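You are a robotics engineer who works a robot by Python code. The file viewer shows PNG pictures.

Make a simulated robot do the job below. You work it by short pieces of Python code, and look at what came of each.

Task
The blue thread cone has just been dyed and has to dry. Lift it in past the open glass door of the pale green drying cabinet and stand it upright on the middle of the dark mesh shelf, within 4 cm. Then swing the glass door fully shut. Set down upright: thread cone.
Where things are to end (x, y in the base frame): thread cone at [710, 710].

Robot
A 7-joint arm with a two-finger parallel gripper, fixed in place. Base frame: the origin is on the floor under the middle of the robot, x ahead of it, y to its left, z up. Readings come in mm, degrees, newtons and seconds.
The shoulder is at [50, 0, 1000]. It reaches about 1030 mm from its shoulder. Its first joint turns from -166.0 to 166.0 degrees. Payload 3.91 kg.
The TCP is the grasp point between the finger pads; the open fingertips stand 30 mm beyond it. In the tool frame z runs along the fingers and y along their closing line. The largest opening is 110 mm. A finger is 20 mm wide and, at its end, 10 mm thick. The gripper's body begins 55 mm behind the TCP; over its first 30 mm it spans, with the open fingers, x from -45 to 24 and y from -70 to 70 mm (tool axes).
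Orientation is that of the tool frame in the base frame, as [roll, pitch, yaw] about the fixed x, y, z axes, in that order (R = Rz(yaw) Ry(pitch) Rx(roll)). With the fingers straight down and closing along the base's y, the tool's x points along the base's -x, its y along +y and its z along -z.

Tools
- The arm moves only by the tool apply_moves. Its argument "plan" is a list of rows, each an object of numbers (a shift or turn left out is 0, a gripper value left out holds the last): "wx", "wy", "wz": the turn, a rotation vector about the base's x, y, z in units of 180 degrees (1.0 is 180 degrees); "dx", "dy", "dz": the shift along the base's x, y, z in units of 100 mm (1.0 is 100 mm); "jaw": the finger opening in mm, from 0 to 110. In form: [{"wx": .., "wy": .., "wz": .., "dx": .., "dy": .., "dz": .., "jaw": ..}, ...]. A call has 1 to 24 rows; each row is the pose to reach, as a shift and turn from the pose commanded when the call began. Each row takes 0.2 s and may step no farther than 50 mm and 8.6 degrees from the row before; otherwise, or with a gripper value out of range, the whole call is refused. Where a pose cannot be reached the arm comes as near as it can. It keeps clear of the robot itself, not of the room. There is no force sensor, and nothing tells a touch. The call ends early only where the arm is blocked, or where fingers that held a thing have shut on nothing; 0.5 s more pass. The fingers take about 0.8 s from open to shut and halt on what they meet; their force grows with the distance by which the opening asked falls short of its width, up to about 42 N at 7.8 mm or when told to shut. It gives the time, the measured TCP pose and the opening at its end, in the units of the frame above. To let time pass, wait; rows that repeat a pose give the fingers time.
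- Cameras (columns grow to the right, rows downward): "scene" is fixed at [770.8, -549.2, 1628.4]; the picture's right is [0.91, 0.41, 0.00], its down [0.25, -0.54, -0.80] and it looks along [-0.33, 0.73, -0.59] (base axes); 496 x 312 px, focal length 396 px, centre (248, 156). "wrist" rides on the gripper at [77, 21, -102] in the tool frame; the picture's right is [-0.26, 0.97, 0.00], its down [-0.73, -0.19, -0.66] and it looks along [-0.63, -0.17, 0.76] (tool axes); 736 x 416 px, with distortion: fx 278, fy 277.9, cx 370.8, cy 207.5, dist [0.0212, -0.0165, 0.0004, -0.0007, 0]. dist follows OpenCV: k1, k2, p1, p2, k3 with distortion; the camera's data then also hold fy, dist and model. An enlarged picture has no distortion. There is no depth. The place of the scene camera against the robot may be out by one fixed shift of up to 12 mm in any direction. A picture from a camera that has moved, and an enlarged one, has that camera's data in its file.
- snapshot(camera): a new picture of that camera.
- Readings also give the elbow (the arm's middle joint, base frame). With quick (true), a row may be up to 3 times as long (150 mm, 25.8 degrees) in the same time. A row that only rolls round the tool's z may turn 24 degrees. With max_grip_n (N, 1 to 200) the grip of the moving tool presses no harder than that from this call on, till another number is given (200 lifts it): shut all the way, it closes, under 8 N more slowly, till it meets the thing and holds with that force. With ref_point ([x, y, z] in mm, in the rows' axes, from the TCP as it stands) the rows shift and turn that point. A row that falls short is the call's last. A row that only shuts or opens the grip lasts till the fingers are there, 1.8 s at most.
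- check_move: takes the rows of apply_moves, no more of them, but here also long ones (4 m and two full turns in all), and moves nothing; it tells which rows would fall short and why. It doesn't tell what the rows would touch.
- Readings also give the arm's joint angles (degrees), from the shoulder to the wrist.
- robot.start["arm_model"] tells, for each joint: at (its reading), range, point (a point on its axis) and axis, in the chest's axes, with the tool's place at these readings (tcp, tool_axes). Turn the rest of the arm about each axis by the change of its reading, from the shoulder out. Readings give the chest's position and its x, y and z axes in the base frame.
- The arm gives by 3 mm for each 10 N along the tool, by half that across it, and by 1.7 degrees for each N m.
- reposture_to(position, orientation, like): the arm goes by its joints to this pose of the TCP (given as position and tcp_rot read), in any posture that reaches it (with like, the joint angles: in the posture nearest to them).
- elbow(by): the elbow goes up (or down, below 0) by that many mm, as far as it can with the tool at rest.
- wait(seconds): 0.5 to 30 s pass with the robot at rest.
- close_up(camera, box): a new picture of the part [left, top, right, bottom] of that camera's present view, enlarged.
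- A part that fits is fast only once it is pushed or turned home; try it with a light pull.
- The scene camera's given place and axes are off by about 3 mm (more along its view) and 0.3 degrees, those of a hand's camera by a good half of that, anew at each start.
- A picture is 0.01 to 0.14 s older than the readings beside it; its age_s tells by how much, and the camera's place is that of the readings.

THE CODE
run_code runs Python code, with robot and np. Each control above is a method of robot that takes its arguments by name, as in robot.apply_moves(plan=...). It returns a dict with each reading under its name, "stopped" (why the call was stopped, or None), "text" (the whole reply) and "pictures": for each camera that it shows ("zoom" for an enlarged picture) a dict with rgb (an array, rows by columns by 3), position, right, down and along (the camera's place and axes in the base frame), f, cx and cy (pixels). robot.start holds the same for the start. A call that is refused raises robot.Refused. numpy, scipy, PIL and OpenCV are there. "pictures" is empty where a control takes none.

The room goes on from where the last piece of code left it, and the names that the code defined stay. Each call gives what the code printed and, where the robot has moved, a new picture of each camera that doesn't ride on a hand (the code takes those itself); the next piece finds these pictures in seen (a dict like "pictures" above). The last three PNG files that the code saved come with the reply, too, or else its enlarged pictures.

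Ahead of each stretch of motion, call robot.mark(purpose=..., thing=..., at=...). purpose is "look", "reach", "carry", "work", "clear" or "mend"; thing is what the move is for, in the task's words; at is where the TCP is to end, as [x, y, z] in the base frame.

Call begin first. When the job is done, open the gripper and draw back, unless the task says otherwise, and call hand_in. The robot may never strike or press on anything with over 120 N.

Request:
begin()

```text
The code runs in /workdir/runs/start0.
time: 0.0
position: [150.9, 426.5, 1239.4]
tcp_rot: [-180.0, 0.0, 180.0]
width: 109.9
joint angles: [-74.6, -0.5, 2.1, 92.6, 0.0, 87.9, 76.7]
elbow: [56.6, 34.5, 1421.0]
chest position: [-0.7, -0.7, 999.5]
chest axes: [[1.0, 0.0, 0.0], [0.0, 1.0, -0.0001], [0.0, 0.0001, 1.0]]
at 0 s; pictures: scene
```

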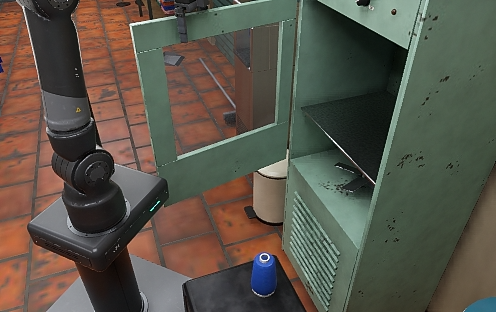

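```python
import json
from PIL import Image
print({k:v for k,v in robot.start.items() if k not in('pictures','text')})
p=robot.start['pictures']['scene']; print({k:v for k,v in p.items() if k!='rgb'})
z=robot.close_up(camera='scene',box=[0,0,496,312]); print(z['text']); Z0=z['pictures']['zoom']; print(Z0['rgb'].shape,{k:v for k,v in Z0.items() if k!='rgb'})
Image.fromarray(Z0['rgb']).save('a.png')
w=robot.snapshot(camera='wrist'); W0=w['pictures']['wrist']; print({k:v for k,v in W0.items() if k!='rgb'})
Image.fromarray(W0['rgb']).save('b.png')
```

```text
{'stopped': None, 'time': 0.0, 'position': [150.9, 426.5, 1239.4], 'tcp_rot': [-180.0, 0.0, 180.0], 'width': 109.9, 'joint angles': [-74.6, -0.5, 2.1, 92.6, 0.0, 87.9, 76.7], 'elbow': [56.6, 34.5, 1421.0], 'chest position': [-0.7, -0.7, 999.5], 'chest axes': [[1.0, 0.0, 0.0], [0.0, 1.0, -0.0001], [0.0, 0.0001, 1.0]], 'arm_model': {'at': [-74.55, -0.48, 2.08, 92.62, 0.01, 87.87, 76.66], 'range': [[-164.0, 164.0], [-84.0, 118.0], [-147.0, 147.0], [2.0, 147.0], [-164.0, 164.0], [-115.0, 115.0], [-172.0, 172.0]], 'point': [[50.0, -0.1, -179.8], [50.0, -0.1, 0.2], [49.7, -1.1, 126.2], [58.2, 35.0, 420.6], [88.1, 160.9, 455.4], [150.9, 425.4, 445.3], [151.0, 425.4, 375.3]], 'axis': [[0.0, 0.0001, -1.0], [-0.9639, 0.2664, 0.0], [-0.0023, -0.0082, 1.0], [-0.9729, 0.2312, -0.0003], [0.2311, 0.9722, -0.0372], [-0.9729, 0.2312, -0.0001], [0.0001, 0.0, -1.0]], 'slides': [False, False, False, False, False, False, False], 'tcp': [151.0, 425.4, 240.3], 'tool_axes': [[-1.0, 0.0005, -0.0001], [0.0005, 1.0, 0.0], [0.0001, 0.0, -1.0]]}}
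{'position': array([ 770.8, -549.2, 1628.4]), 'right': array([0.9108, 0.4128, 0.    ]), 'down': array([ 0.2452, -0.541 , -0.8044]), 'along': array([-0.3321,  0.7327, -0.594 ]), 'f': 395.7, 'cx': 248.0, 'cy': 156.0, 'age_s': 0.034}
1.00 times; it has an f, cx and cy of its own
(312, 496, 3) {'position': array([ 770.8, -549.2, 1628.4]), 'right': array([0.9108, 0.4128, 0.    ]), 'down': array([ 0.2452, -0.541 , -0.8044]), 'along': array([-0.3321,  0.7327, -0.594 ]), 'f': 395.7, 'cx': 248.0, 'cy': 156.0, 'age_s': 0.034}
{'position': array([  74.1,  446.9, 1342.7]), 'right': array([2.576e-01, 9.663e-01, 9.000e-04]), 'down': array([ 0.7298, -0.1952,  0.6552]), 'along': array([ 0.6332, -0.1681, -0.7554]), 'f': 278.0, 'cx': 370.8, 'cy': 207.5, 'fy': 277.9, 'dist': array([ 0.0212, -0.0165,  0.0004, -0.0007,  0.    ]), 'model': 'radial', 'age_s': 0.025}
at 0 s; pictures: a.png, b.png
```

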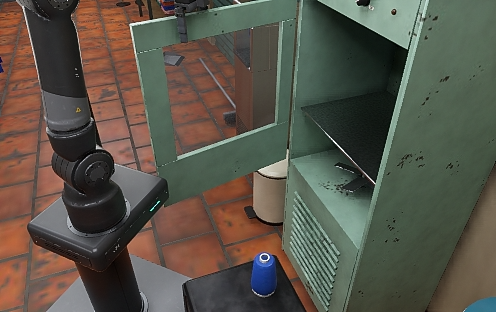

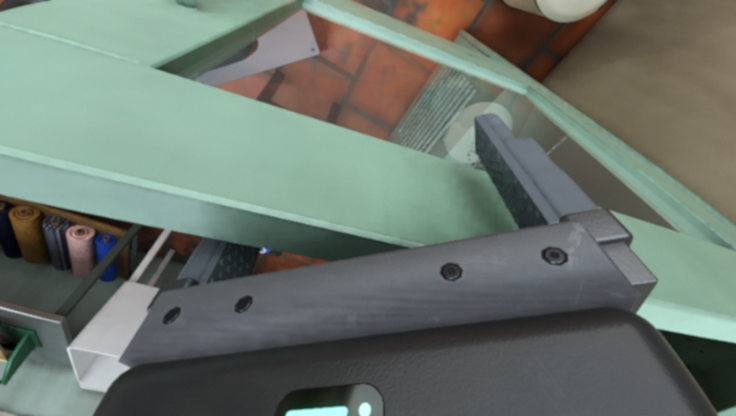

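```python
def zoom(box,name,cam='scene'):
    z=robot.close_up(camera=cam,box=box); p=z['pictures']['zoom']; Image.fromarray(p['rgb']).save(name); print(z['text'],p['rgb'].shape,p['f'],p['cx'],p['cy']); return p
Z1=zoom([110,0,260,100],'a.png')
Z2=zoom([120,0,420,220],'b.png')
Z3=zoom([170,210,330,312],'c.png')
```

```text
3.12 times; it has an f, cx and cy of its own (312, 496, 3) 1234.7 444.6 486.7
1.42 times; it has an f, cx and cy of its own (312, 496, 3) 561.2 216.8 221.2
3.06 times; it has an f, cx and cy of its own (312, 496, 3) 1210.5 241.9 -165.2
at 0 s; pictures: a.png, b.png, c.png
```

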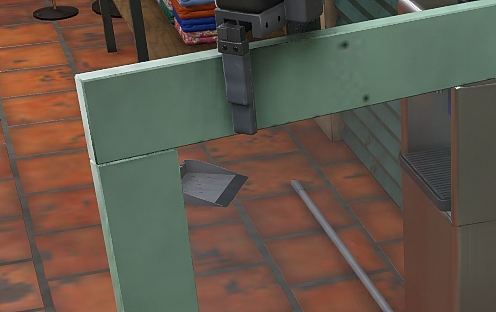

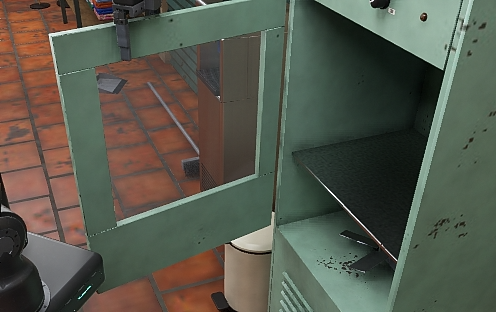

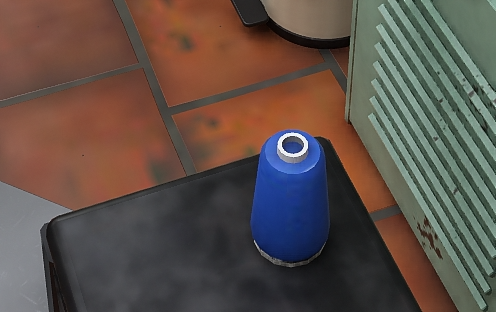

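```python
import cv2
from scipy.spatial.transform import Rotation as Rot
np.set_printoptions(precision=1,suppress=True)
def ray(p,u,v):
    if 'dist' in p:
        K=np.array([[p['f'],0,p['cx']],[0,p.get('fy',p['f']),p['cy']],[0,0,1]])
        x,y=cv2.undistortPoints(np.array([[[u,v]]],float),K,np.array(p['dist']))[0,0]
    else: x=(u-p['cx'])/p['f']; y=(v-p['cy'])/p['f']
    d=p['along']+x*p['right']+y*p['down']; return np.array(p['position'],float),d/np.linalg.norm(d)
def atz(p,u,v,z):
    o,d=ray(p,u,v); return o+d*(z-o[2])/d[2]
def atplane(p,u,v,q,n):
    o,d=ray(p,u,v); return o+d*((np.array(q)-o)@n)/(d@n)
def proj(p,X):
    X=np.atleast_2d(np.array(X,float))-p['position']; c=np.stack([X@p['right'],X@p['down'],X@p['along']],1)
    K=np.array([[p['f'],0,p['cx']],[0,p.get('fy',p['f']),p['cy']],[0,0,1]])
    return cv2.projectPoints(c,np.zeros(3),np.zeros(3),K,np.array(p.get('dist',np.zeros(5)),float))[0][:,0]
def tri(*rs):
    A=np.zeros((3,3));b=np.zeros(3)
    for o,d in rs:
        M=np.eye(3)-np.outer(d,d);A+=M;b+=M@o
    X=np.linalg.solve(A,b); return X,[round(float(np.linalg.norm(np.cross(X-o,d))),1) for o,d in rs]
S0=robot.start['pictures']['scene']
def big(p,name,s=2):
    Image.fromarray(p['rgb']).resize((p['rgb'].shape[1]*s,p['rgb'].shape[0]*s),Image.BICUBIC).save(name)
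def mosaic(box,n,name):
    # tiles of scene, each enlarged
    l,t,r,b=box; rows=[]
    for j in range(n):
        row=[]
        for i in range(n):
            bx=[l+(r-l)*i/n,t+(b-t)*j/n,l+(r-l)*(i+1)/n,t+(b-t)*(j+1)/n]
            p=robot.close_up(camera='scene',box=bx)['pictures']['zoom']
            if i==0 and j==0: p0=dict(p)
            row.append(p['rgb'])
        rows.append(np.hstack(row))
    p0['rgb']=np.vstack(rows); Image.fromarray(p0['rgb']).save(name); return p0
M0=mosaic([0,0,496,312],4,'a.png'); print(M0['rgb'].shape,M0['f'],M0['cx'],M0['cy'])
big(W0,'b.png')
print(atz(S0,283,249,0))
```

```text
(1248, 1984, 3) 1582.9 992.0 624.0
[367.6 786.    0. ]
at 0 s; pictures: a.png, b.png
```

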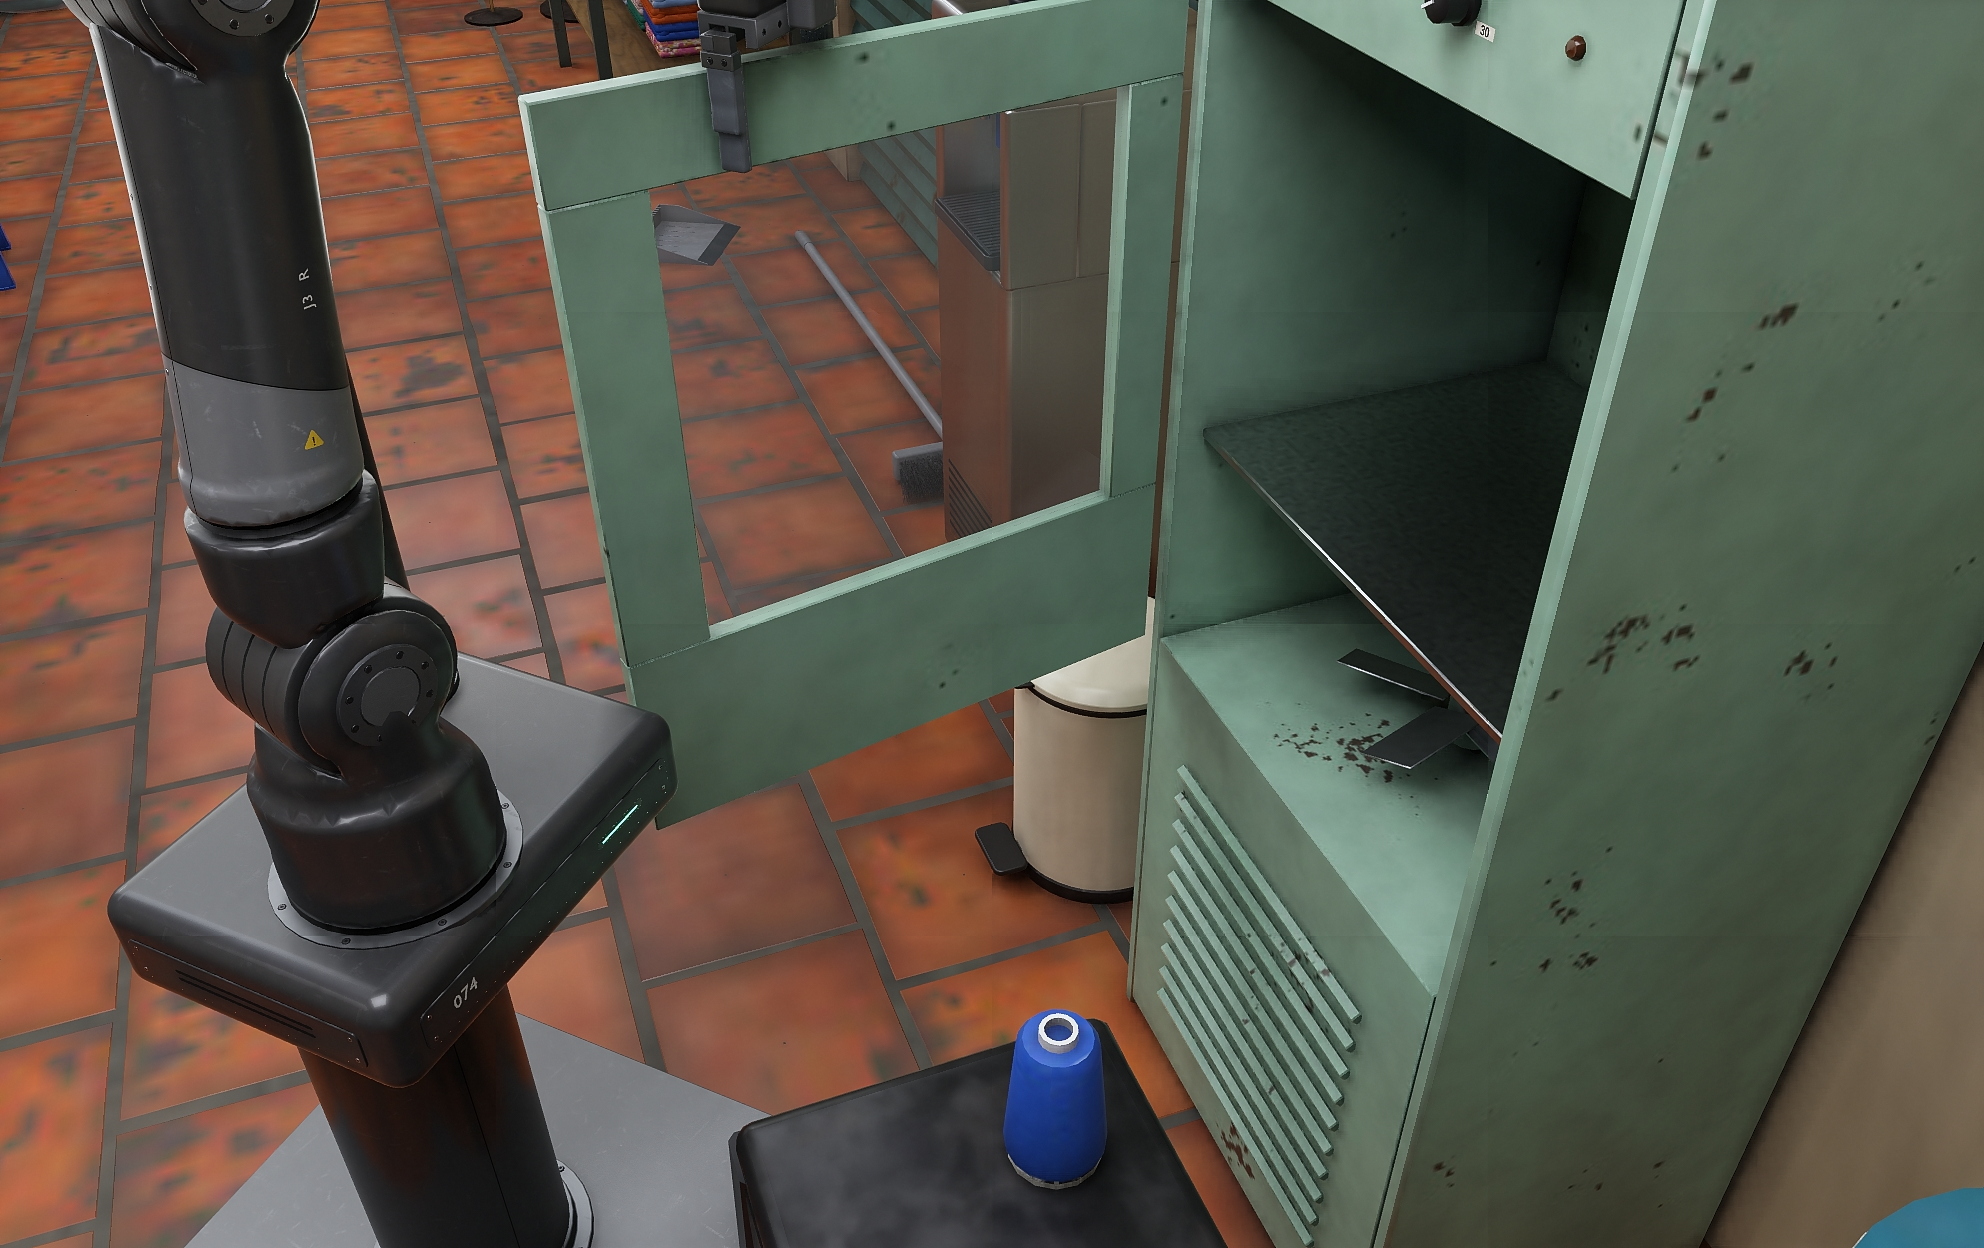

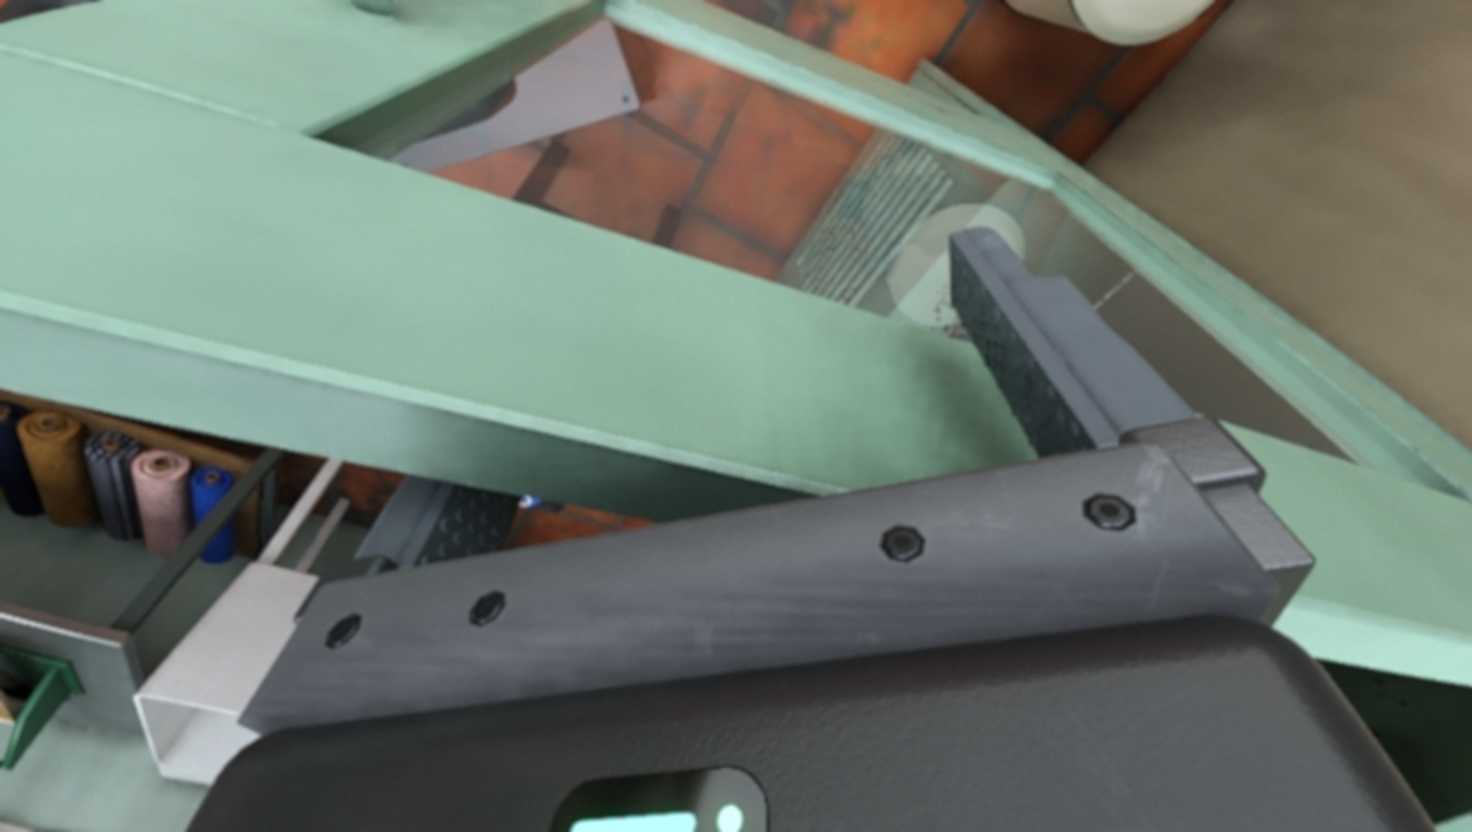

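```python
print('FL floor',atz(M0,1130,999,0), atz(M0,1196,1122,0),atz(M0,1262,1246,0))
print('right side bottom/back', atz(M0,1705,1246,0))
# vanishing directions
def hdir(p,a,b):
    o,d1=ray(p,*a);o,d2=ray(p,*b);n=np.cross(d1,d2);h=np.cross(n,[0,0,1]);h/=np.linalg.norm(h)
    return np.degrees(np.arctan2(h[1],h[0]))%180
print('sill',hdir(M0,(1165,640),(1432,995)))
print('shelf front',hdir(M0,(1205,432),(1500,738)))
print('lintel',hdir(M0,(1262,0),(1632,197)))
print('shelf side',hdir(M0,(1205,430),(1545,361)))
print('floor side',hdir(M0,(1165,638),(1348,593)))
print('door top',hdir(M0,(525,103),(1130,0)), 'door bottom',hdir(M0,(658,828),(1145,637)),hdir(M0,(548,211),(1180,73)),hdir(M0,(630,666),(1152,484)))
for z in (1260,1270,1280,1290):
    print(z,atz(M0,525,103,z),atz(M0,1130,0,z), atz(W0,0,148,z),atz(W0,420,246,z),atz(W0,0,195,z),atz(W0,330,260,z))
# window corners (outer face in W0; inner face in M0)
print(tri(ray(M0,650,191),ray(W0,152,67)))
print(tri(ray(M0,708,630),ray(W0,303,2)))
print(tri(ray(M0,1102,490),ray(W0,529,88)))
```

```text
FL floor [366.9 780.2   0. ] [506.3 634.4   0. ] [627.  507.4   0. ]
right side bottom/back [1083.   714.1    0. ]
sill 134.433122999986
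shelf front 134.7049922495846
lintel 135.33257358247596
shelf side 45.79780211647926
floor side 45.928119481817504
door top 54.8965107161648 door bottom 56.23893892690522 57.488013252753206 56.695095183304176
1260 [   8.2  333.6 1260. ] [ 306.   757.3 1260. ] [  85.5  315.  1260. ] [ 171.1  443.9 1260. ] [ 100.5  292.9 1260. ] [ 170.   401.6 1260. ]
1270 [  28.9  309.7 1270. ] [ 318.6  721.8 1270. ] [  84.2  330.9 1270. ] [ 159.4  444.3 1270. ] [  97.3  311.5 1270. ] [ 158.4  407.  1270. ]
1280 [  49.6  285.7 1280. ] [ 331.2  686.3 1280. ] [  82.8  346.9 1280. ] [ 147.7  444.6 1280. ] [  94.1  330.1 1280. ] [ 146.8  412.5 1280. ]
1290 [  70.3  261.7 1290. ] [ 343.8  650.9 1290. ] [  81.4  362.8 1290. ] [ 135.9  445.  1290. ] [  90.9  348.7 1290. ] [ 135.2  418.  1290. ]
(array([  87.8,  347.3, 1205.4]), [6.7, 6.7])
(array([ 93.6, 340.4, 817.2]), [5.8, 5.8])
(array([319.6, 689.9, 813.7]), [8.1, 8.1])
at 0 s; pictures: none, as the robot has not moved
```

```python
ZW=zoom([225,228,305,273],'a.png','wrist')
ZC=zoom([224,248,304,300],'b.png')
ZH=zoom([100,0,340,136],'c.png','wrist')
```

```text
9.24 times; it has an f, cx and cy of its own (416, 736, 3) 2569.1 1340.8 -188.3
6.00 times; it has an f, cx and cy of its own (312, 496, 3) 2374.4 152.0 -552.0
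3.02 times; it has an f, cx and cy of its own (416, 736, 3) 839.8 824.6 630.8
at 0 s; pictures: a.png, b.png, c.png
```

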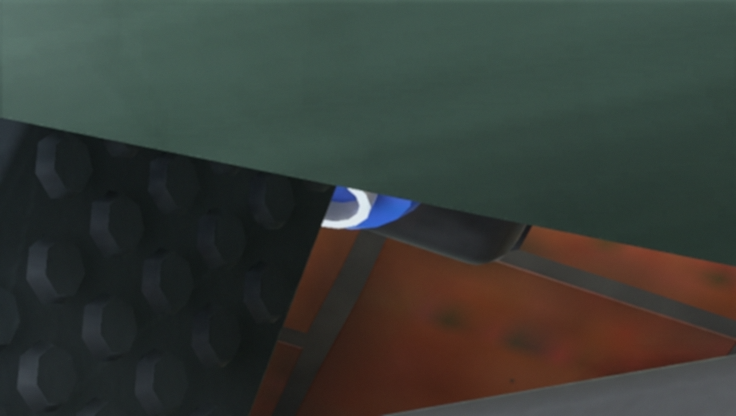

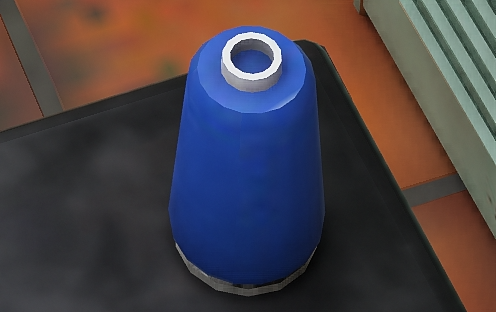

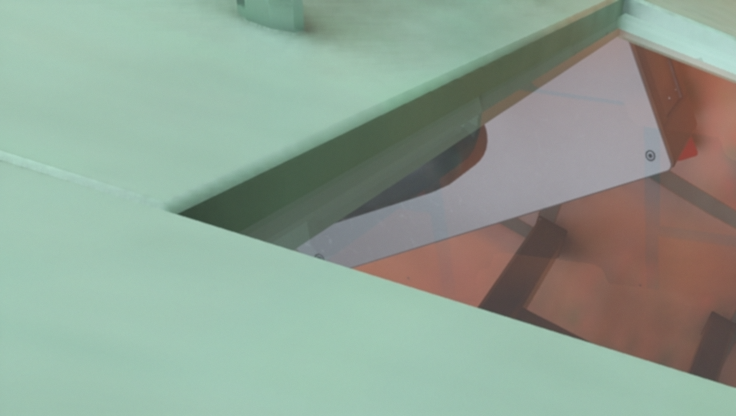

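```python
top,e=tri(ray(ZC,252,56),ray(ZW,338,206)); print('top',top,e)
print('stand corner',tri(ray(ZC,312,43),ray(ZW,492,261)))
dist=(top-ZC['position'])@ZC['along']; print('tube dia',59*dist/ZC['f'])
for z in np.arange(top[2],top[2]-220,-10):
    X=np.array([top[0],top[1],z]); d=(X-ZC['position'])@ZC['along']; print(round(z),proj(ZC,X),round(d/ZC['f'],3))
U=np.array([1,1,0])/2**.5; V=np.array([-1,1,0])/2**.5; Zv=np.array([0,0,1.])
def uvz(X): return np.array([X@U,X@V,X[2]])
def xyz(u,v,z): return u*U+v*V+z*Zv
for nm,px in dict(sillL=(1165,640),sillR=(1432,995),lintelR=(1632,197),lintel=(1262,0),Lout=(1152,640),Rin=(1500,738),Rout=(1518,738)).items():
    print(nm,uvz(atplane(M0,*px,U*809,U)))
for nm,px in dict(shelfFL=(1205,430),shelfBL=(1545,361),sillL=(1165,640)).items():
    print(nm,uvz(atplane(M0,*px,V*270,V)))
print('finger', proj(M0,[[150.9,426.5-60,1209.4],[160.9,426.5-65,1209.4],[140.9,426.5-65,1209.4]]))
```

```text
top [547.6  30.1 866. ] [4.5, 4.5]
stand corner (array([573.2,  55.6, 864. ]), [5.2, 5.2])
tube dia 23.64248956084427
866 [[241.4  59.6]] 0.401
856 [[240.9  75.8]] 0.403
846 [[240.3  91.7]] 0.406
836 [[239.8 107.5]] 0.408
826 [[239.2 123.1]] 0.411
816 [[238.7 138.4]] 0.413
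806 [[238.2 153.6]] 0.416
796 [[237.7 168.6]] 0.418
786 [[237.2 183.5]] 0.421
776 [[236.7 198.1]] 0.423
766 [[236.2 212.6]] 0.426
756 [[235.7 226.9]] 0.428
746 [[235.2 241.1]] 0.431
736 [[234.7 255.1]] 0.433
726 [[234.2 268.9]] 0.436
716 [[233.8 282.6]] 0.438
706 [[233.3 296.1]] 0.441
696 [[232.8 309.5]] 0.443
686 [[232.4 322.7]] 0.446
676 [[231.9 335.7]] 0.448
666 [[231.5 348.6]] 0.451
656 [[231.1 361.4]] 0.453
sillL [809.  272.5 604.1]
sillR [ 809.  -241.   595.9]
lintelR [ 809.  -242.6 1285.9]
lintel [ 809.   199.  1284.6]
Lout [809.  302.1 583.1]
Rin [ 809.  -245.2  880.5]
Rout [ 809.  -262.3  894.2]
shelfFL [833.1 270.  857.8]
shelfBL [1231.3  270.   861.4]
sillL [807.7 270.  606.2]
finger [[729.6 187.6]
 [737.9 192.2]
 [713.8 187.8]]
at 0 s; pictures: none, as the robot has not moved
```

```python
ZF=zoom([150,0,230,52],'a.png')
print(proj(ZF,[[160.9,426.5-65,1209.4],[140.9,426.5-65,1209.4],[160.9,426.5-55,1209.4]]))
am=robot.start['arm_model']; CH=np.array(robot.start['chest position'])
def fk(q):
    T=np.eye(4); pts=[]
    for i in range(7):
        a=np.array(am['axis'][i]);a=a/np.linalg.norm(a);p=np.array(am['point'][i])
        pts.append(T[:3,:3]@p+T[:3,3]+CH)
        R=Rot.from_rotvec(a*np.radians(q[i]-am['at'][i])).as_matrix()
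        M=np.eye(4);M[:3,:3]=R;M[:3,3]=p-R@p;T=T@M
    return T[:3,:3]@np.array(am['tcp'])+T[:3,3]+CH, T[:3,:3]@np.array(am['tool_axes']).T, np.array(pts)
print(fk([0]*7))
def Rtool(yaw,pitch,roll=0):
    # yaw: heading of fingers, pitch: degrees below horizontal, roll 0: camera underneath
    R0=np.array([[-1,0,0],[0,1,0],[0,0,-1.]]).T
    return Rot.from_euler('z',yaw,degrees=True).as_matrix()@Rot.from_euler('y',-(90-pitch),degrees=True).as_matrix()@R0@Rot.from_euler('z',roll,degrees=True).as_matrix()
cur=dict(p=np.array(robot.start['position']),R=Rot.from_euler('xyz',robot.start['tcp_rot'],degrees=True).as_matrix())
def rows(poses,c=None):
    c=c or cur; out=[]
    for ps in poses:
        p,R=ps[0],ps[1]
        w=Rot.from_matrix(R@c['R'].T).as_rotvec()/np.pi; d=(np.array(p)-c['p'])/100
        r=dict(wx=w[0],wy=w[1],wz=w[2],dx=d[0],dy=d[1],dz=d[2]); r={k:float(v) for k,v in r.items()}
        if len(ps)>2 and ps[2] is not None: r['jaw']=float(ps[2])
        out.append(r)
    return out
P=[([151,426,1340],Rtool(0,90)),([330,300,1330],Rtool(0,70)),([450,60,1000],Rtool(0,40)),([470,25,850],Rtool(3,30)),([545,30,810],Rtool(3,30)),([545,30,950],Rtool(3,30)),([500,450,980],Rtool(45,30)),([710,710,930],Rtool(47,30))]
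r=robot.check_move(plan=rows(P)); print(r)
```

```text
6.00 times; it has an f, cx and cy of its own (312, 496, 3) 2374.4 596.0 936.0
[[214.9 288.2]
 [178.7 281.7]
 [226.1 281. ]]
(array([  49.3,   -0.9, 2024.8]), array([[ 1., -0., -0.],
       [ 0.,  1., -0.],
       [ 0.,  0.,  1.]]), array([[  49.3,   -0.8,  819.7],
       [  49.3,   -0.8,  999.7],
       [  49.3,   -0.8, 1125.7],
       [  88.9,   -0.8, 1419.8],
       [  49.3,   -0.8, 1547.8],
       [  49.3,   -0.8, 1819.8],
       [  49.3,   -0.9, 1889.8]]))
{'stopped': None, 'text': 'would fall short: row 3, 4, 5, 6 (row 3: joint 4 at its end (1 is at the shoulder); short by 48.0 mm and 4.0 degrees; another posture of the arm reaches the last pose)', 'would fall short': 'row 3, 4, 5, 6 (row 3: joint 4 at its end (1 is at the shoulder); short by 48.0 mm and 4.0 degrees; another posture of the arm reaches the last pose)', 'pictures': {}}
at 0 s; pictures: scene, a.png
```

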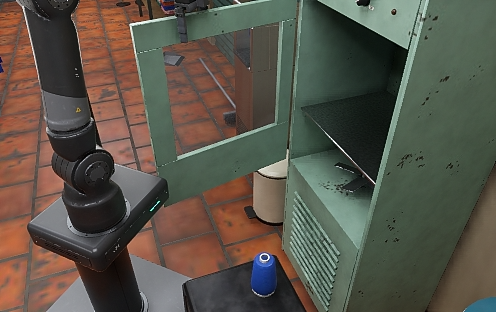

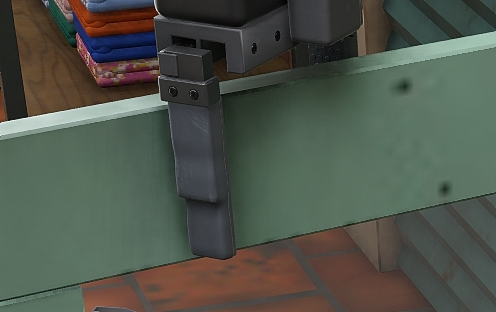

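```python
ZB=zoom([50,150,160,240],'a.png')
ZT=zoom([450,95,560,157],'b.png','wrist')
print(proj(ZT,[[140.9,426.5+55,1209.4],[140.9,426.5+65,1209.4],[160.9,426.5+55,1209.4]]))
print(proj(ZB,[[49.3,-.8,819.7]]))
# vertical edges -> rotation check
def vert(p,a,b):
    o,d1=ray(p,*a);o,d2=ray(p,*b);n=np.cross(d1,d2);n/=np.linalg.norm(n);return round(np.degrees(n[2]),2)
print(vert(M0,(525,103),(658,828)),vert(M0,(1200,0),(1128,997)),vert(M0,(1720,0),(1390,1246)))
```

```text
3.47 times; it has an f, cx and cy of its own (312, 496, 3) 1371.9 743.7 20.8
6.73 times; it has an f, cx and cy of its own (416, 736, 3) 1869.8 -530.8 754.5
[[157.8 136.5]
 [299.7 101.9]
 [163.9 370.8]]
[[216.9 237.2]]
-0.45 -0.17 0.1
at 0 s; pictures: a.png, b.png
```

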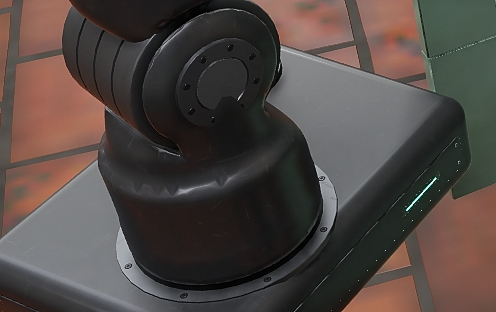

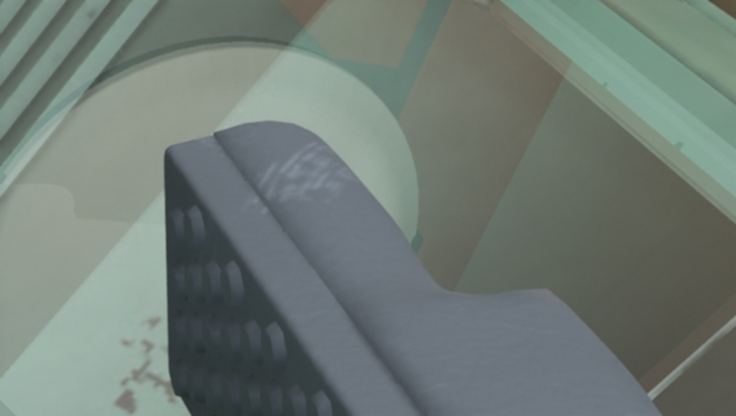

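```python
from scipy.optimize import least_squares
pts=np.array([atz(ZB,*q,823) for q in [(128,266),(184,296),(268,279),(324,229),(322,178)]])
s=least_squares(lambda x:np.linalg.norm(pts[:,:2]-x[:2],axis=1)-x[2],[50,0,80]);print(s.x,s.fun)
cpx=proj(ZB,[[s.x[0],s.x[1],823]])[0]
def corr(p,x):
    q=dict(p);R=Rot.from_rotvec(np.radians(x[3:6])).as_matrix();q['position']=p['position']+x[:3]
    for k in('right','down','along'):q[k]=R@p[k]
    return q
def perp(r,X): o,d=r; e=np.array(X)-o; return e-(e@d)*d
def res(x):
    e=[x[:3]/8,x[3:6]/0.25]
    e.append(perp(ray(corr(ZB,x),*cpx),[49.3,-.8,823])/2)
    for px,X in zip([(190,254),(226,260),(236,254)],[[140.9,361.5,1209.4],[160.9,361.5,1209.4],[160.9,371.5,1209.4]]): e.append(perp(ray(corr(ZF,x),*px),X)/2)
    e.append(perp(ray(corr(ZC,x),252,56),x[6:9])/1); e.append(perp(ray(ZW,338,206),x[6:9])/3)
    m=corr(M0,x)
    e.append(np.array([np.degrees((lambda n:n[2]/np.linalg.norm(n))(np.cross(ray(m,*a)[1],ray(m,*b)[1])))/0.3 for a,b in [((525,103),(658,828)),((1200,0),(1128,997)),((1720,0),(1390,1246))]]))
    return np.concatenate(e)
s=least_squares(res,np.r_[np.zeros(6),top]); XC=s.x[:6]; np.set_printoptions(precision=2); print(s.x); np.set_printoptions(precision=1)
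top=s.x[6:9]; Mc=corr(M0,XC); ZCc=corr(ZC,XC)
print('FL floor',uvz(atz(Mc,1130,999,0)), uvz(atz(Mc,1196,1122,0)),uvz(atz(Mc,1262,1246,0)))
u0=uvz(atz(Mc,1196,1122,0))[0]
for nm,px in dict(sillL=(1165,640),sillR=(1432,995),lintelR=(1632,197),lintel=(1262,0),Lout=(1152,640),Rin=(1500,738),Rout=(1518,738)).items():
    print(nm,uvz(atplane(Mc,*px,U*u0,U)))
v0=uvz(atplane(Mc,1165,640,U*u0,U))[1]
for nm,px in dict(shelfFL=(1205,430),shelfBL=(1545,361),sillL=(1165,640)).items():
    print(nm,uvz(atplane(Mc,*px,V*v0,V)))
for z in (1265,1270,1275,1280): print(z,atz(Mc,525,103,z),atz(Mc,1130,0,z),atz(W0,0,195,z),atz(W0,330,260,z))
for z in np.arange(top[2],top[2]-150,-10):
    X=np.array([top[0],top[1],z]); d=(X-ZCc['position'])@ZCc['along']; print(round(z),proj(ZCc,X),round(d/ZC['f'],3))
print('stand',[atz(Mc,*q,top[2]-120) for q in [(735,1130),(1103,1018),(1226,1246),(762,1246)]])
```

```text
[47.6 15.6 82.3] [-0.3  0.5 -0.1 -0.3  0.3]
[ -1.73  -5.52  -5.44  -0.36   0.07   0.01 548.55  21.87 859.18]
FL floor [791.8 274.1  -0. ] [787.7  74.5  -0. ] [783.5 -99.    0. ]
sillL [787.7 246.8 607.6]
sillR [ 787.7 -258.5  601.5]
lintelR [ 787.7 -261.4 1282.2]
lintel [ 787.7  170.7 1279.3]
Lout [787.7 276.2 586.7]
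Rin [ 787.7 -263.1  883.1]
Rout [ 787.7 -280.   896.8]
shelfFL [813.5 246.8 856.1]
shelfBL [1205.8  246.8  857.6]
sillL [787.7 246.8 607.6]
1265 [  36.5  290.2 1265. ] [ 325.8  686.7 1265. ] [  98.9  302.2 1265. ] [ 164.2  404.3 1265. ]
1270 [  46.8  278.4 1270. ] [ 332.   669.4 1270. ] [  97.3  311.5 1270. ] [ 158.4  407.  1270. ]
1275 [  57.   266.6 1275. ] [ 338.2  652.  1275. ] [  95.7  320.8 1275. ] [ 152.6  409.8 1275. ]
1280 [  67.2  254.8 1280. ] [ 344.4  634.7 1280. ] [  94.1  330.1 1280. ] [ 146.8  412.5 1280. ]
859 [[252.3  55.8]] 0.4
849 [[251.8  71.9]] 0.403
839 [[251.2  87.8]] 0.405
829 [[250.7 103.5]] 0.408
819 [[250.2 119. ]] 0.41
809 [[249.7 134.3]] 0.413
799 [[249.2 149.4]] 0.415
789 [[248.7 164.3]] 0.418
779 [[248.2 179.1]] 0.42
769 [[247.7 193.7]] 0.423
759 [[247.2 208.1]] 0.426
749 [[246.8 222.4]] 0.428
739 [[246.3 236.4]] 0.431
729 [[245.8 250.4]] 0.433
719 [[245.4 264.1]] 0.436
stand [array([352.1, -50.3, 739.2]), array([538.3, 134.2, 739.2]), array([670. ,   1.9, 739.2]), array([ 411.4, -114.7,  739.2])]
at 0 s; pictures: none, as the robot has not moved
```

```python
from scipy.interpolate import PchipInterpolator
LO=np.array(am['range'])[:,0];HI=np.array(am['range'])[:,1]
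def ikstep(q,p,R):
    q=np.array(q,float)
    def err(q):
        a,b,_=fk(q);return np.r_[(p-a)/1000,Rot.from_matrix(R@b.T).as_rotvec()*0.3]
    for it in range(40):
        e=err(q)
        if np.linalg.norm(e)<2e-4:break
        J=np.stack([(e-err(q+np.eye(7)[i]*0.01))/np.radians(0.01) for i in range(7)],1)
        dq=np.degrees(J.T@np.linalg.solve(J@J.T+4e-4*np.eye(6),e)); q=np.clip(q+dq*min(1,5/np.abs(dq).max()),LO,HI)
    return q,np.linalg.norm(e)*1000
def path(wp,vmax=42,wmax=7.5,ramp=3,n=None,ramp_out=None):
    # wp rows: x,y,z,heading,pitch,jaw ; smooth curve through them, eased at both ends
    wp=np.array(wp,float); c=np.maximum(np.linalg.norm(np.diff(wp[:,:3],axis=0),axis=1)/vmax,np.linalg.norm(np.diff(wp[:,3:5],axis=0),axis=1)/wmax)
    t=np.r_[0,np.cumsum(c)]; f=PchipInterpolator(t,wp); tt=np.linspace(0,t[-1],1500); X=f(tt)
    c=np.maximum(np.linalg.norm(np.diff(X[:,:3],axis=0),axis=1)/vmax,np.linalg.norm(np.diff(X[:,3:5],axis=0),axis=1)/wmax); s=np.r_[0,np.cumsum(c)]
    ro=ramp_out or ramp
    prof=lambda n:np.array([min(1,(i+1)/ramp,(n-i)/ro) for i in range(n)])
    if n is None:
        n=1
        while prof(n).sum()<s[-1]:n+=1
    v=prof(n); ss=np.cumsum(v)/v.sum()*s[-1]
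    return f(np.interp(ss,s,tt))
def poses(X,jaw=True): return [(x[:3],Rtool(x[3],x[4]),min(110,max(0,x[5])) if jaw else None) for x in X]
def sim(X,q,show=True):
    for x in X:
        q,e=ikstep(q,x[:3],Rtool(x[3],x[4]))
        if show: print(x,q.round(0),'elbow uvz',uvz(fk(q)[2][3]).round(0),round(e,1))
    return q
q0=np.array(robot.start['joint angles'])
X1=path([[150.9,426.5,1239.4,0,90,110],[150.9,426.5,1325,0,90,110],[200,402,1365,0,90,110],[350,290,1290,1,84,110],[465,90,1075,4,68,110],[498,21,900,2.6,52,110]])
print(len(X1)); q1=sim(X1,q0)
X2=path([X1[-1],[548.5,22,808,2.6,35,110]],vmax=25,wmax=5); q2=sim(X2,q1)
X3=path([X2[-1],[552,24,860,3,35,110],[530,250,945,27,35,110],[*xyz(700,-14,955),46,35,110],[*xyz(1006,-2,950),47,35,110]]); q3=sim(X3,q2)
print(robot.check_move(plan=rows(poses(X1)))['text'])
print(robot.check_move(plan=rows(poses(np.vstack([X1[2::3],X1[-1:],X2[-1:],X3[1::2],X3[-1:]]))))['text'])
```

```text
23
[ 150.9  426.5 1253.2    0.    90.   110. ] [-75.  -0.   2.  90.   0.  90.  77.] elbow uvz [  68.  -15. 1420.] 0.0
[ 150.9  426.5 1280.9    0.    90.   110. ] [-75.   0.   2.  86.  -0.  94.  77.] elbow uvz [  71.  -13. 1419.] 0.0
[ 150.9  426.5 1322.4    0.    90.   110. ] [-75.   2.   2.  78.  -0. 100.  77.] elbow uvz [  79.   -8. 1418.] 0.0
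[ 172.8  416.1 1353.8    0.    90.   110. ] [-73.   3.   1.  73.  -0. 105.  74.] elbow uvz [  86.   -8. 1418.] 0.1
[ 207.4  397.7 1364.7    0.    90.   110. ] [-70.   2.  -2.  71.   0. 107.  68.] elbow uvz [  86.  -13. 1418.] 0.0
[ 242.   376.4 1356.9    0.1   89.3  110. ] [-67.   1.  -4.  74.  -1. 105.  63.] elbow uvz [  79.  -20. 1419.] 0.0
[ 274.5  354.7 1342.7    0.3   88.2  110. ] [-65.  -0.  -7.  78.  -2. 102.  58.] elbow uvz [  69.  -27. 1420.] 0.0
[ 304.6  332.3 1325.1    0.5   86.8  110. ] [-63.  -2.  -9.  82.  -3.  98.  53.] elbow uvz [  60.  -33. 1421.] 0.0
[ 332.2  308.5 1305.3    0.8   85.2  110. ] [-61.  -3. -11.  86.  -4.  94.  49.] elbow uvz [  50.  -39. 1421.] 0.0
[ 356.3  282.4 1283.9    1.1   83.5  110. ] [-59.  -5. -13.  91.  -6.  89.  45.] elbow uvz [  38.  -44. 1422.] 0.0
[ 376.8  254.7 1260.7    1.5   81.8  110. ] [-57.  -7. -15.  96.  -7.  84.  41.] elbow uvz [  26.  -48. 1421.] 0.0
[ 394.7  226.7 1235.8    2.    80.   110. ] [-56.  -8. -17. 101.  -9.  79.  38.] elbow uvz [  14.  -51. 1421.] 0.0
[ 410.6  198.8 1209.5    2.5   78.1  110. ] [-54. -10. -19. 106. -10.  73.  35.] elbow uvz [   4.  -54. 1420.] 0.1
[ 425.   171.6 1181.6    3.    76.1  110. ] [-53. -11. -22. 111. -11.  67.  32.] elbow uvz [  -4.  -56. 1419.] 0.1
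[ 438.1  145.3 1152.3    3.4   74.   110. ] [-51. -11. -24. 116. -13.  60.  29.] elbow uvz [  -9.  -57. 1419.] 0.2
[ 450.1  120.5 1121.2    3.8   71.6  110. ] [-50. -11. -27. 120. -14.  53.  26.] elbow uvz [ -10.  -57. 1419.] 0.0
[ 461.1   97.9 1088.2    4.    69.1  110. ] [-49. -10. -30. 125. -15.  44.  23.] elbow uvz [  -5.  -58. 1419.] 0.0
[ 471.    78.2 1053.1    4.    66.2  110. ] [-47.  -8. -32. 129. -15.  35.  21.] elbow uvz [   6.  -58. 1420.] 0.0
[ 479.7   60.8 1016.4    3.8   62.9  110. ] [-46.  -5. -35. 134. -15.  25.  19.] elbow uvz [  27.  -58. 1421.] 0.1
[487.1  45.5 978.5   3.5  59.5 110. ] [-46.  -1. -39. 138. -11.  13.  13.] elbow uvz [  58.  -60. 1420.] 0.1
[493.3  32.3 939.7   3.1  55.8 110. ] [-17.   4. -13. 141.   3.   0.  -2.] elbow uvz [  92.  -76. 1416.] 0.2
[496.6  24.5 913.3   2.8  53.3 110. ] [ -8.   8.  -5. 143.  -1.  -8.   2.] elbow uvz [ 111.  -98. 1410.] 0.2
[498.   21.  900.    2.6  52.  110. ] [ -7.  10.  -4. 144.  -2. -13.   3.] elbow uvz [ 123. -109. 1406.] 0.0
[501.4  21.1 893.9   2.6  50.9 110. ] [ -7.  12.  -4. 144.  -2. -15.   3.] elbow uvz [ 131. -115. 1403.] 0.0
[508.1  21.2 881.6   2.6  48.6 110. ] [ -7.  15.  -4. 145.  -2. -21.   3.] elbow uvz [ 147. -128. 1396.] 0.0
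[518.2  21.4 863.2   2.6  45.2 110. ] [ -7.  20.  -4. 145.  -2. -29.   3.] elbow uvz [ 172. -148. 1382.] 0.0
[528.3  21.6 844.8   2.6  41.8 110. ] [ -6.  24.  -4. 144.  -2. -37.   3.] elbow uvz [ 197. -168. 1366.] 0.0
[538.4  21.8 826.4   2.6  38.4 110. ] [ -6.  30.  -4. 144.  -1. -45.   3.] elbow uvz [ 221. -188. 1346.] 0.0
[545.1  21.9 814.1   2.6  36.1 110. ] [ -6.  33.  -4. 143.  -1. -50.   3.] elbow uvz [ 237. -201. 1331.] 0.0
[548.5  22.  808.    2.6  35.  110. ] [ -6.  35.  -4. 142.  -1. -52.   3.] elbow uvz [ 244. -207. 1323.] 0.2
[549.6  22.1 821.6   2.6  35.  110. ] [ -6.  32.  -4. 143.  -1. -50.   3.] elbow uvz [ 234. -199. 1334.] 0.0
[551.6  23.1 848.9   2.8  35.  110. ] [ -6.  28.  -4. 143.  -1. -45.   3.] elbow uvz [ 212. -180. 1354.] 0.0
[550.7  39.7 884.4   4.9  35.  110. ] [ -8.  21.  -3. 143.  -2. -39.   2.] elbow uvz [ 184. -152. 1377.] 0.1
[547.3  75.  904.9   8.9  35.  110. ] [-10.  18.  -2. 143.  -1. -36.   1.] elbow uvz [ 171. -132. 1387.] 0.0
[543.6 113.3 918.9  13.1  35.  110. ] [-13.  16.  -0. 142.  -0. -33.   0.] elbow uvz [ 164. -117. 1393.] 0.0
[539.7 152.7 929.5  17.3  35.  110. ] [-16.  15.   2. 141.   1. -31.  -1.] elbow uvz [ 162. -105. 1396.] 0.0
[535.8 192.7 937.6  21.4  35.  110. ] [-19.  14.   3. 139.   2. -29.  -2.] elbow uvz [ 164.  -97. 1397.] 0.0
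[531.7 233.1 943.4  25.4  35.  110. ] [-22.  15.   5. 137.   3. -27.  -3.] elbow uvz [ 169.  -90. 1396.] 0.0
[527.4 273.7 946.8  29.3  35.  110. ] [-24.  16.   6. 135.   4. -26.  -5.] elbow uvz [ 179.  -85. 1393.] 0.0
[522.1 314.3 949.4  33.4  35.  110. ] [-27.  17.   8. 132.   5. -24.  -6.] elbow uvz [ 189.  -81. 1390.] 0.0
[516.7 354.9 951.5  37.4  35.  110. ] [-29.  19.   9. 129.   5. -23.  -7.] elbow uvz [ 202.  -77. 1385.] 0.0
[511.5 395.5 953.2  41.1  35.  110. ] [-32.  21.  10. 125.   5. -21.  -8.] elbow uvz [ 216.  -72. 1379.] 0.0
[507.2 436.3 954.4  44.1  35.  110. ] [-35.  23.  10. 121.   7. -19. -10.] elbow uvz [ 232.  -64. 1372.] 0.0
[504.9 477.2 955.   45.9  35.  110. ] [-39.  25.   8. 117.  10. -17. -12.] elbow uvz [ 249.  -51. 1362.] 0.0
[509.3 517.8 955.   46.2  35.  110. ] [-45.  29.   5. 111.  15. -15. -15.] elbow uvz [ 269.  -31. 1350.] 0.2
[525.2 555.5 954.9  46.5  35.  110. ] [-49.  32.   1. 104.  19. -12. -17.] elbow uvz [ 292.  -15. 1333.] 0.0
[548.8 589.  954.6  46.7  35.  110. ] [-52.  37.  -1.  96.  20.  -8. -17.] elbow uvz [ 316.   -4. 1313.] 0.0
[577.2 618.5 954.2  46.8  35.  110. ] [-53.  41.  -4.  87.  21.  -3. -17.] elbow uvz [ 340.    3. 1288.] 0.0
[608.7 644.8 953.5  46.9  35.  110. ] [-53.  47.  -6.  77.  22.   1. -17.] elbow uvz [ 364.    8. 1260.] 0.0
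[642.1 668.5 952.6  47.   35.  110. ] [-53.  52.  -8.  66.  22.   7. -16.] elbow uvz [ 388.   10. 1225.] 0.1
[676.9 690.1 951.4  47.   35.  110. ] [-53.  59. -11.  53.  22.  14. -14.] elbow uvz [ 413.    8. 1181.] 0.0
[700.7 703.5 950.5  47.   35.  110. ] [-52.  65. -13.  42.  22.  19. -12.] elbow uvz [ 430.    3. 1141.] 0.0
[712.8 709.9 950.   47.   35.  110. ] [-51.  69. -14.  34.  22.  23. -10.] elbow uvz [ 439.   -2. 1115.] 0.1
every row is in reach
every row is in reach
at 0 s; pictures: scene
```

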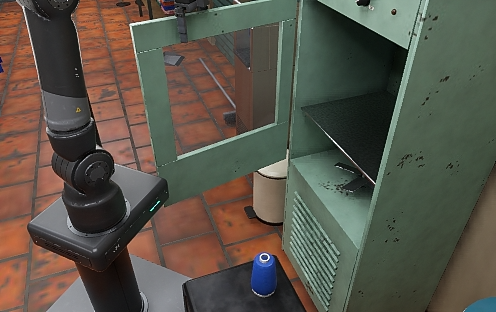

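```python
X1=path([[150.9,426.5,1239.4,0,90,110],[149,428,1338,0,90,110],[215,415,1372,0,90,110],[410,315,1290,3,85,110],[520,95,1085,6,69,110],[503,22,900,2.8,52,110]],vmax=45)
print(len(X1)); q1=sim(X1,q0)
print(robot.check_move(plan=rows(poses(X1)))['text'])
```

```text
23
[ 150.3  427.  1254.3    0.    90.   110. ] [-75.  -0.   2.  90.  -0.  90.  77.] elbow uvz [  68.  -15. 1420.] 0.0
[ 149.5  427.6 1284.3    0.    90.   110. ] [-75.   1.   2.  85.  -0.  94.  77.] elbow uvz [  72.  -12. 1419.] 0.0
[ 149.   428.  1329.1    0.    90.   110. ] [-75.   2.   2.  77.  -0. 101.  77.] elbow uvz [  82.   -7. 1418.] 0.0
[ 174.5  423.6 1361.     0.    90.   110. ] [-73.   4.   1.  70.  -0. 106.  74.] elbow uvz [  95.   -2. 1416.] 0.0
[ 216.7  414.5 1372.     0.    90.   110. ] [-70.   6.  -2.  66.   0. 108.  68.] elbow uvz [ 108.   -3. 1414.] 0.1
[ 259.1  401.  1366.4    0.2   89.7  110. ] [-66.   6.  -4.  67.   0. 107.  62.] elbow uvz [ 113.   -8. 1413.] 0.1
[ 299.   384.8 1354.     0.8   89.   110. ] [-63.   6.  -6.  69.  -0. 105.  56.] elbow uvz [ 114.  -14. 1413.] 0.1
[ 336.6  366.6 1337.6    1.4   88.   110. ] [-60.   6.  -9.  71.  -1. 102.  50.] elbow uvz [ 114.  -20. 1414.] 0.0
[ 371.4  346.  1318.2    2.1   86.8  110. ] [-57.   5. -10.  75.  -1.  98.  45.] elbow uvz [ 112.  -26. 1414.] 0.0
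[ 402.6  322.3 1296.3    2.8   85.4  110. ] [-55.   5. -12.  79.  -2.  93.  40.] elbow uvz [ 108.  -31. 1415.] 0.0
[ 428.1  294.  1272.7    3.4   83.8  110. ] [-53.   4. -14.  84.  -3.  88.  35.] elbow uvz [  99.  -37. 1417.] 0.0
[ 450.2  263.2 1248.6    4.    82.1  110. ] [-50.   2. -16.  89.  -3.  82.  31.] elbow uvz [  89.  -41. 1418.] 0.0
[ 469.7  231.4 1223.7    4.5   80.2  110. ] [-48.   1. -18.  94.  -4.  77.  27.] elbow uvz [  80.  -45. 1419.] 0.1
[ 486.7  199.2 1197.4    5.    78.2  110. ] [-46.   0. -20.  99.  -5.  70.  23.] elbow uvz [  72.  -48. 1420.] 0.1
[ 501.   167.4 1169.2    5.4   75.9  110. ] [-44.  -1. -22. 104.  -5.  63.  19.] elbow uvz [  66.  -51. 1420.] 0.0
[ 512.2  136.5 1138.6    5.8   73.4  110. ] [-42.  -1. -24. 109.  -5.  56.  15.] elbow uvz [  62.  -53. 1420.] 0.0
[ 518.9  108.1 1104.5    6.    70.6  110. ] [-40.  -1. -26. 114.  -5.  48.  11.] elbow uvz [  60.  -55. 1420.] 0.0
[ 520.    84.3 1066.5    5.9   67.4  110. ] [-39.  -1. -28. 121.  -4.  38.   8.] elbow uvz [  60.  -57. 1420.] 0.0
[ 519.2   64.4 1026.4    5.5   63.9  110. ] [-38.   0. -29. 127.  -3.  27.   5.] elbow uvz [  67.  -59. 1420.] 0.2
[516.6  47.4 984.9   4.8  60.  110. ] [-36.   3. -30. 133.   3.  15.  -1.] elbow uvz [  84.  -64. 1418.] 0.2
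[511.4  33.3 942.6   3.8  56.  110. ] [-14.   6. -10. 138.  20.   2. -19.] elbow uvz [ 101.  -84. 1413.] 0.1
[506.2  25.5 914.2   3.2  53.4 110. ] [  7.   9.  10. 142.  13.  -8. -14.] elbow uvz [ 106. -114. 1408.] 0.2
[503.   22.  900.    2.8  52.  110. ] [  9.  11.  13. 143.  11. -12. -12.] elbow uvz [ 111. -127. 1404.] 0.1
every row is in reach
at 0 s; pictures: scene
```

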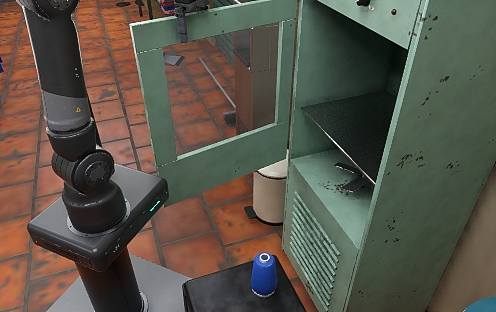

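```python
X1=path([[150.9,426.5,1239.4,0,90,110],[149,428,1338,0,90,110],[215,412,1368,0,90,110],[425,290,1285,4,84,110],[535,70,1095,7.5,69,110],[503,22,900,2.9,52,110]],vmax=45)
print(len(X1)); 
def go(X,jaw=True,**kw):
    global last
    ps=poses(X,jaw); r=robot.apply_moves(plan=rows(ps),**kw); last=r
    print(r['text'])
    if r['stopped'] is None: cur['p']=np.array(ps[-1][0]);cur['R']=ps[-1][1]; cur['x']=np.array(X[-1])
    else: print('STOPPED',r['stopped'])
    return r
print(robot.check_move(plan=rows(poses(X1)))['text'])
robot.mark(purpose='reach',thing='thread cone',at=[548,22,808])
r=go(X1)
W1=robot.snapshot(camera='wrist')['pictures']['wrist']; big(W1,'a.png')
M1=mosaic([0,0,496,312],3,'b.png')
```

```text
24
every row is in reach
time: 6.9
position: [503.8, 20.0, 899.6]
tcp_rot: [179.8, 38.0, -177.1]
width: 109.9
joint angles: [38.3, 14.8, 43.5, 143.3, 34.4, -15.3, -38.7]
elbow: [170.5, -62.7, 1397.2]
joints allow a turn about the tool's z of: [290.0, -290.0]
chest position: [-0.7, -0.9, 999.5]
chest axes: [[1.0, 0.0, -0.0001], [0.0, 1.0, 0.0001], [0.0001, -0.0001, 1.0]]
at 7 s; pictures: scene, a.png, b.png
```

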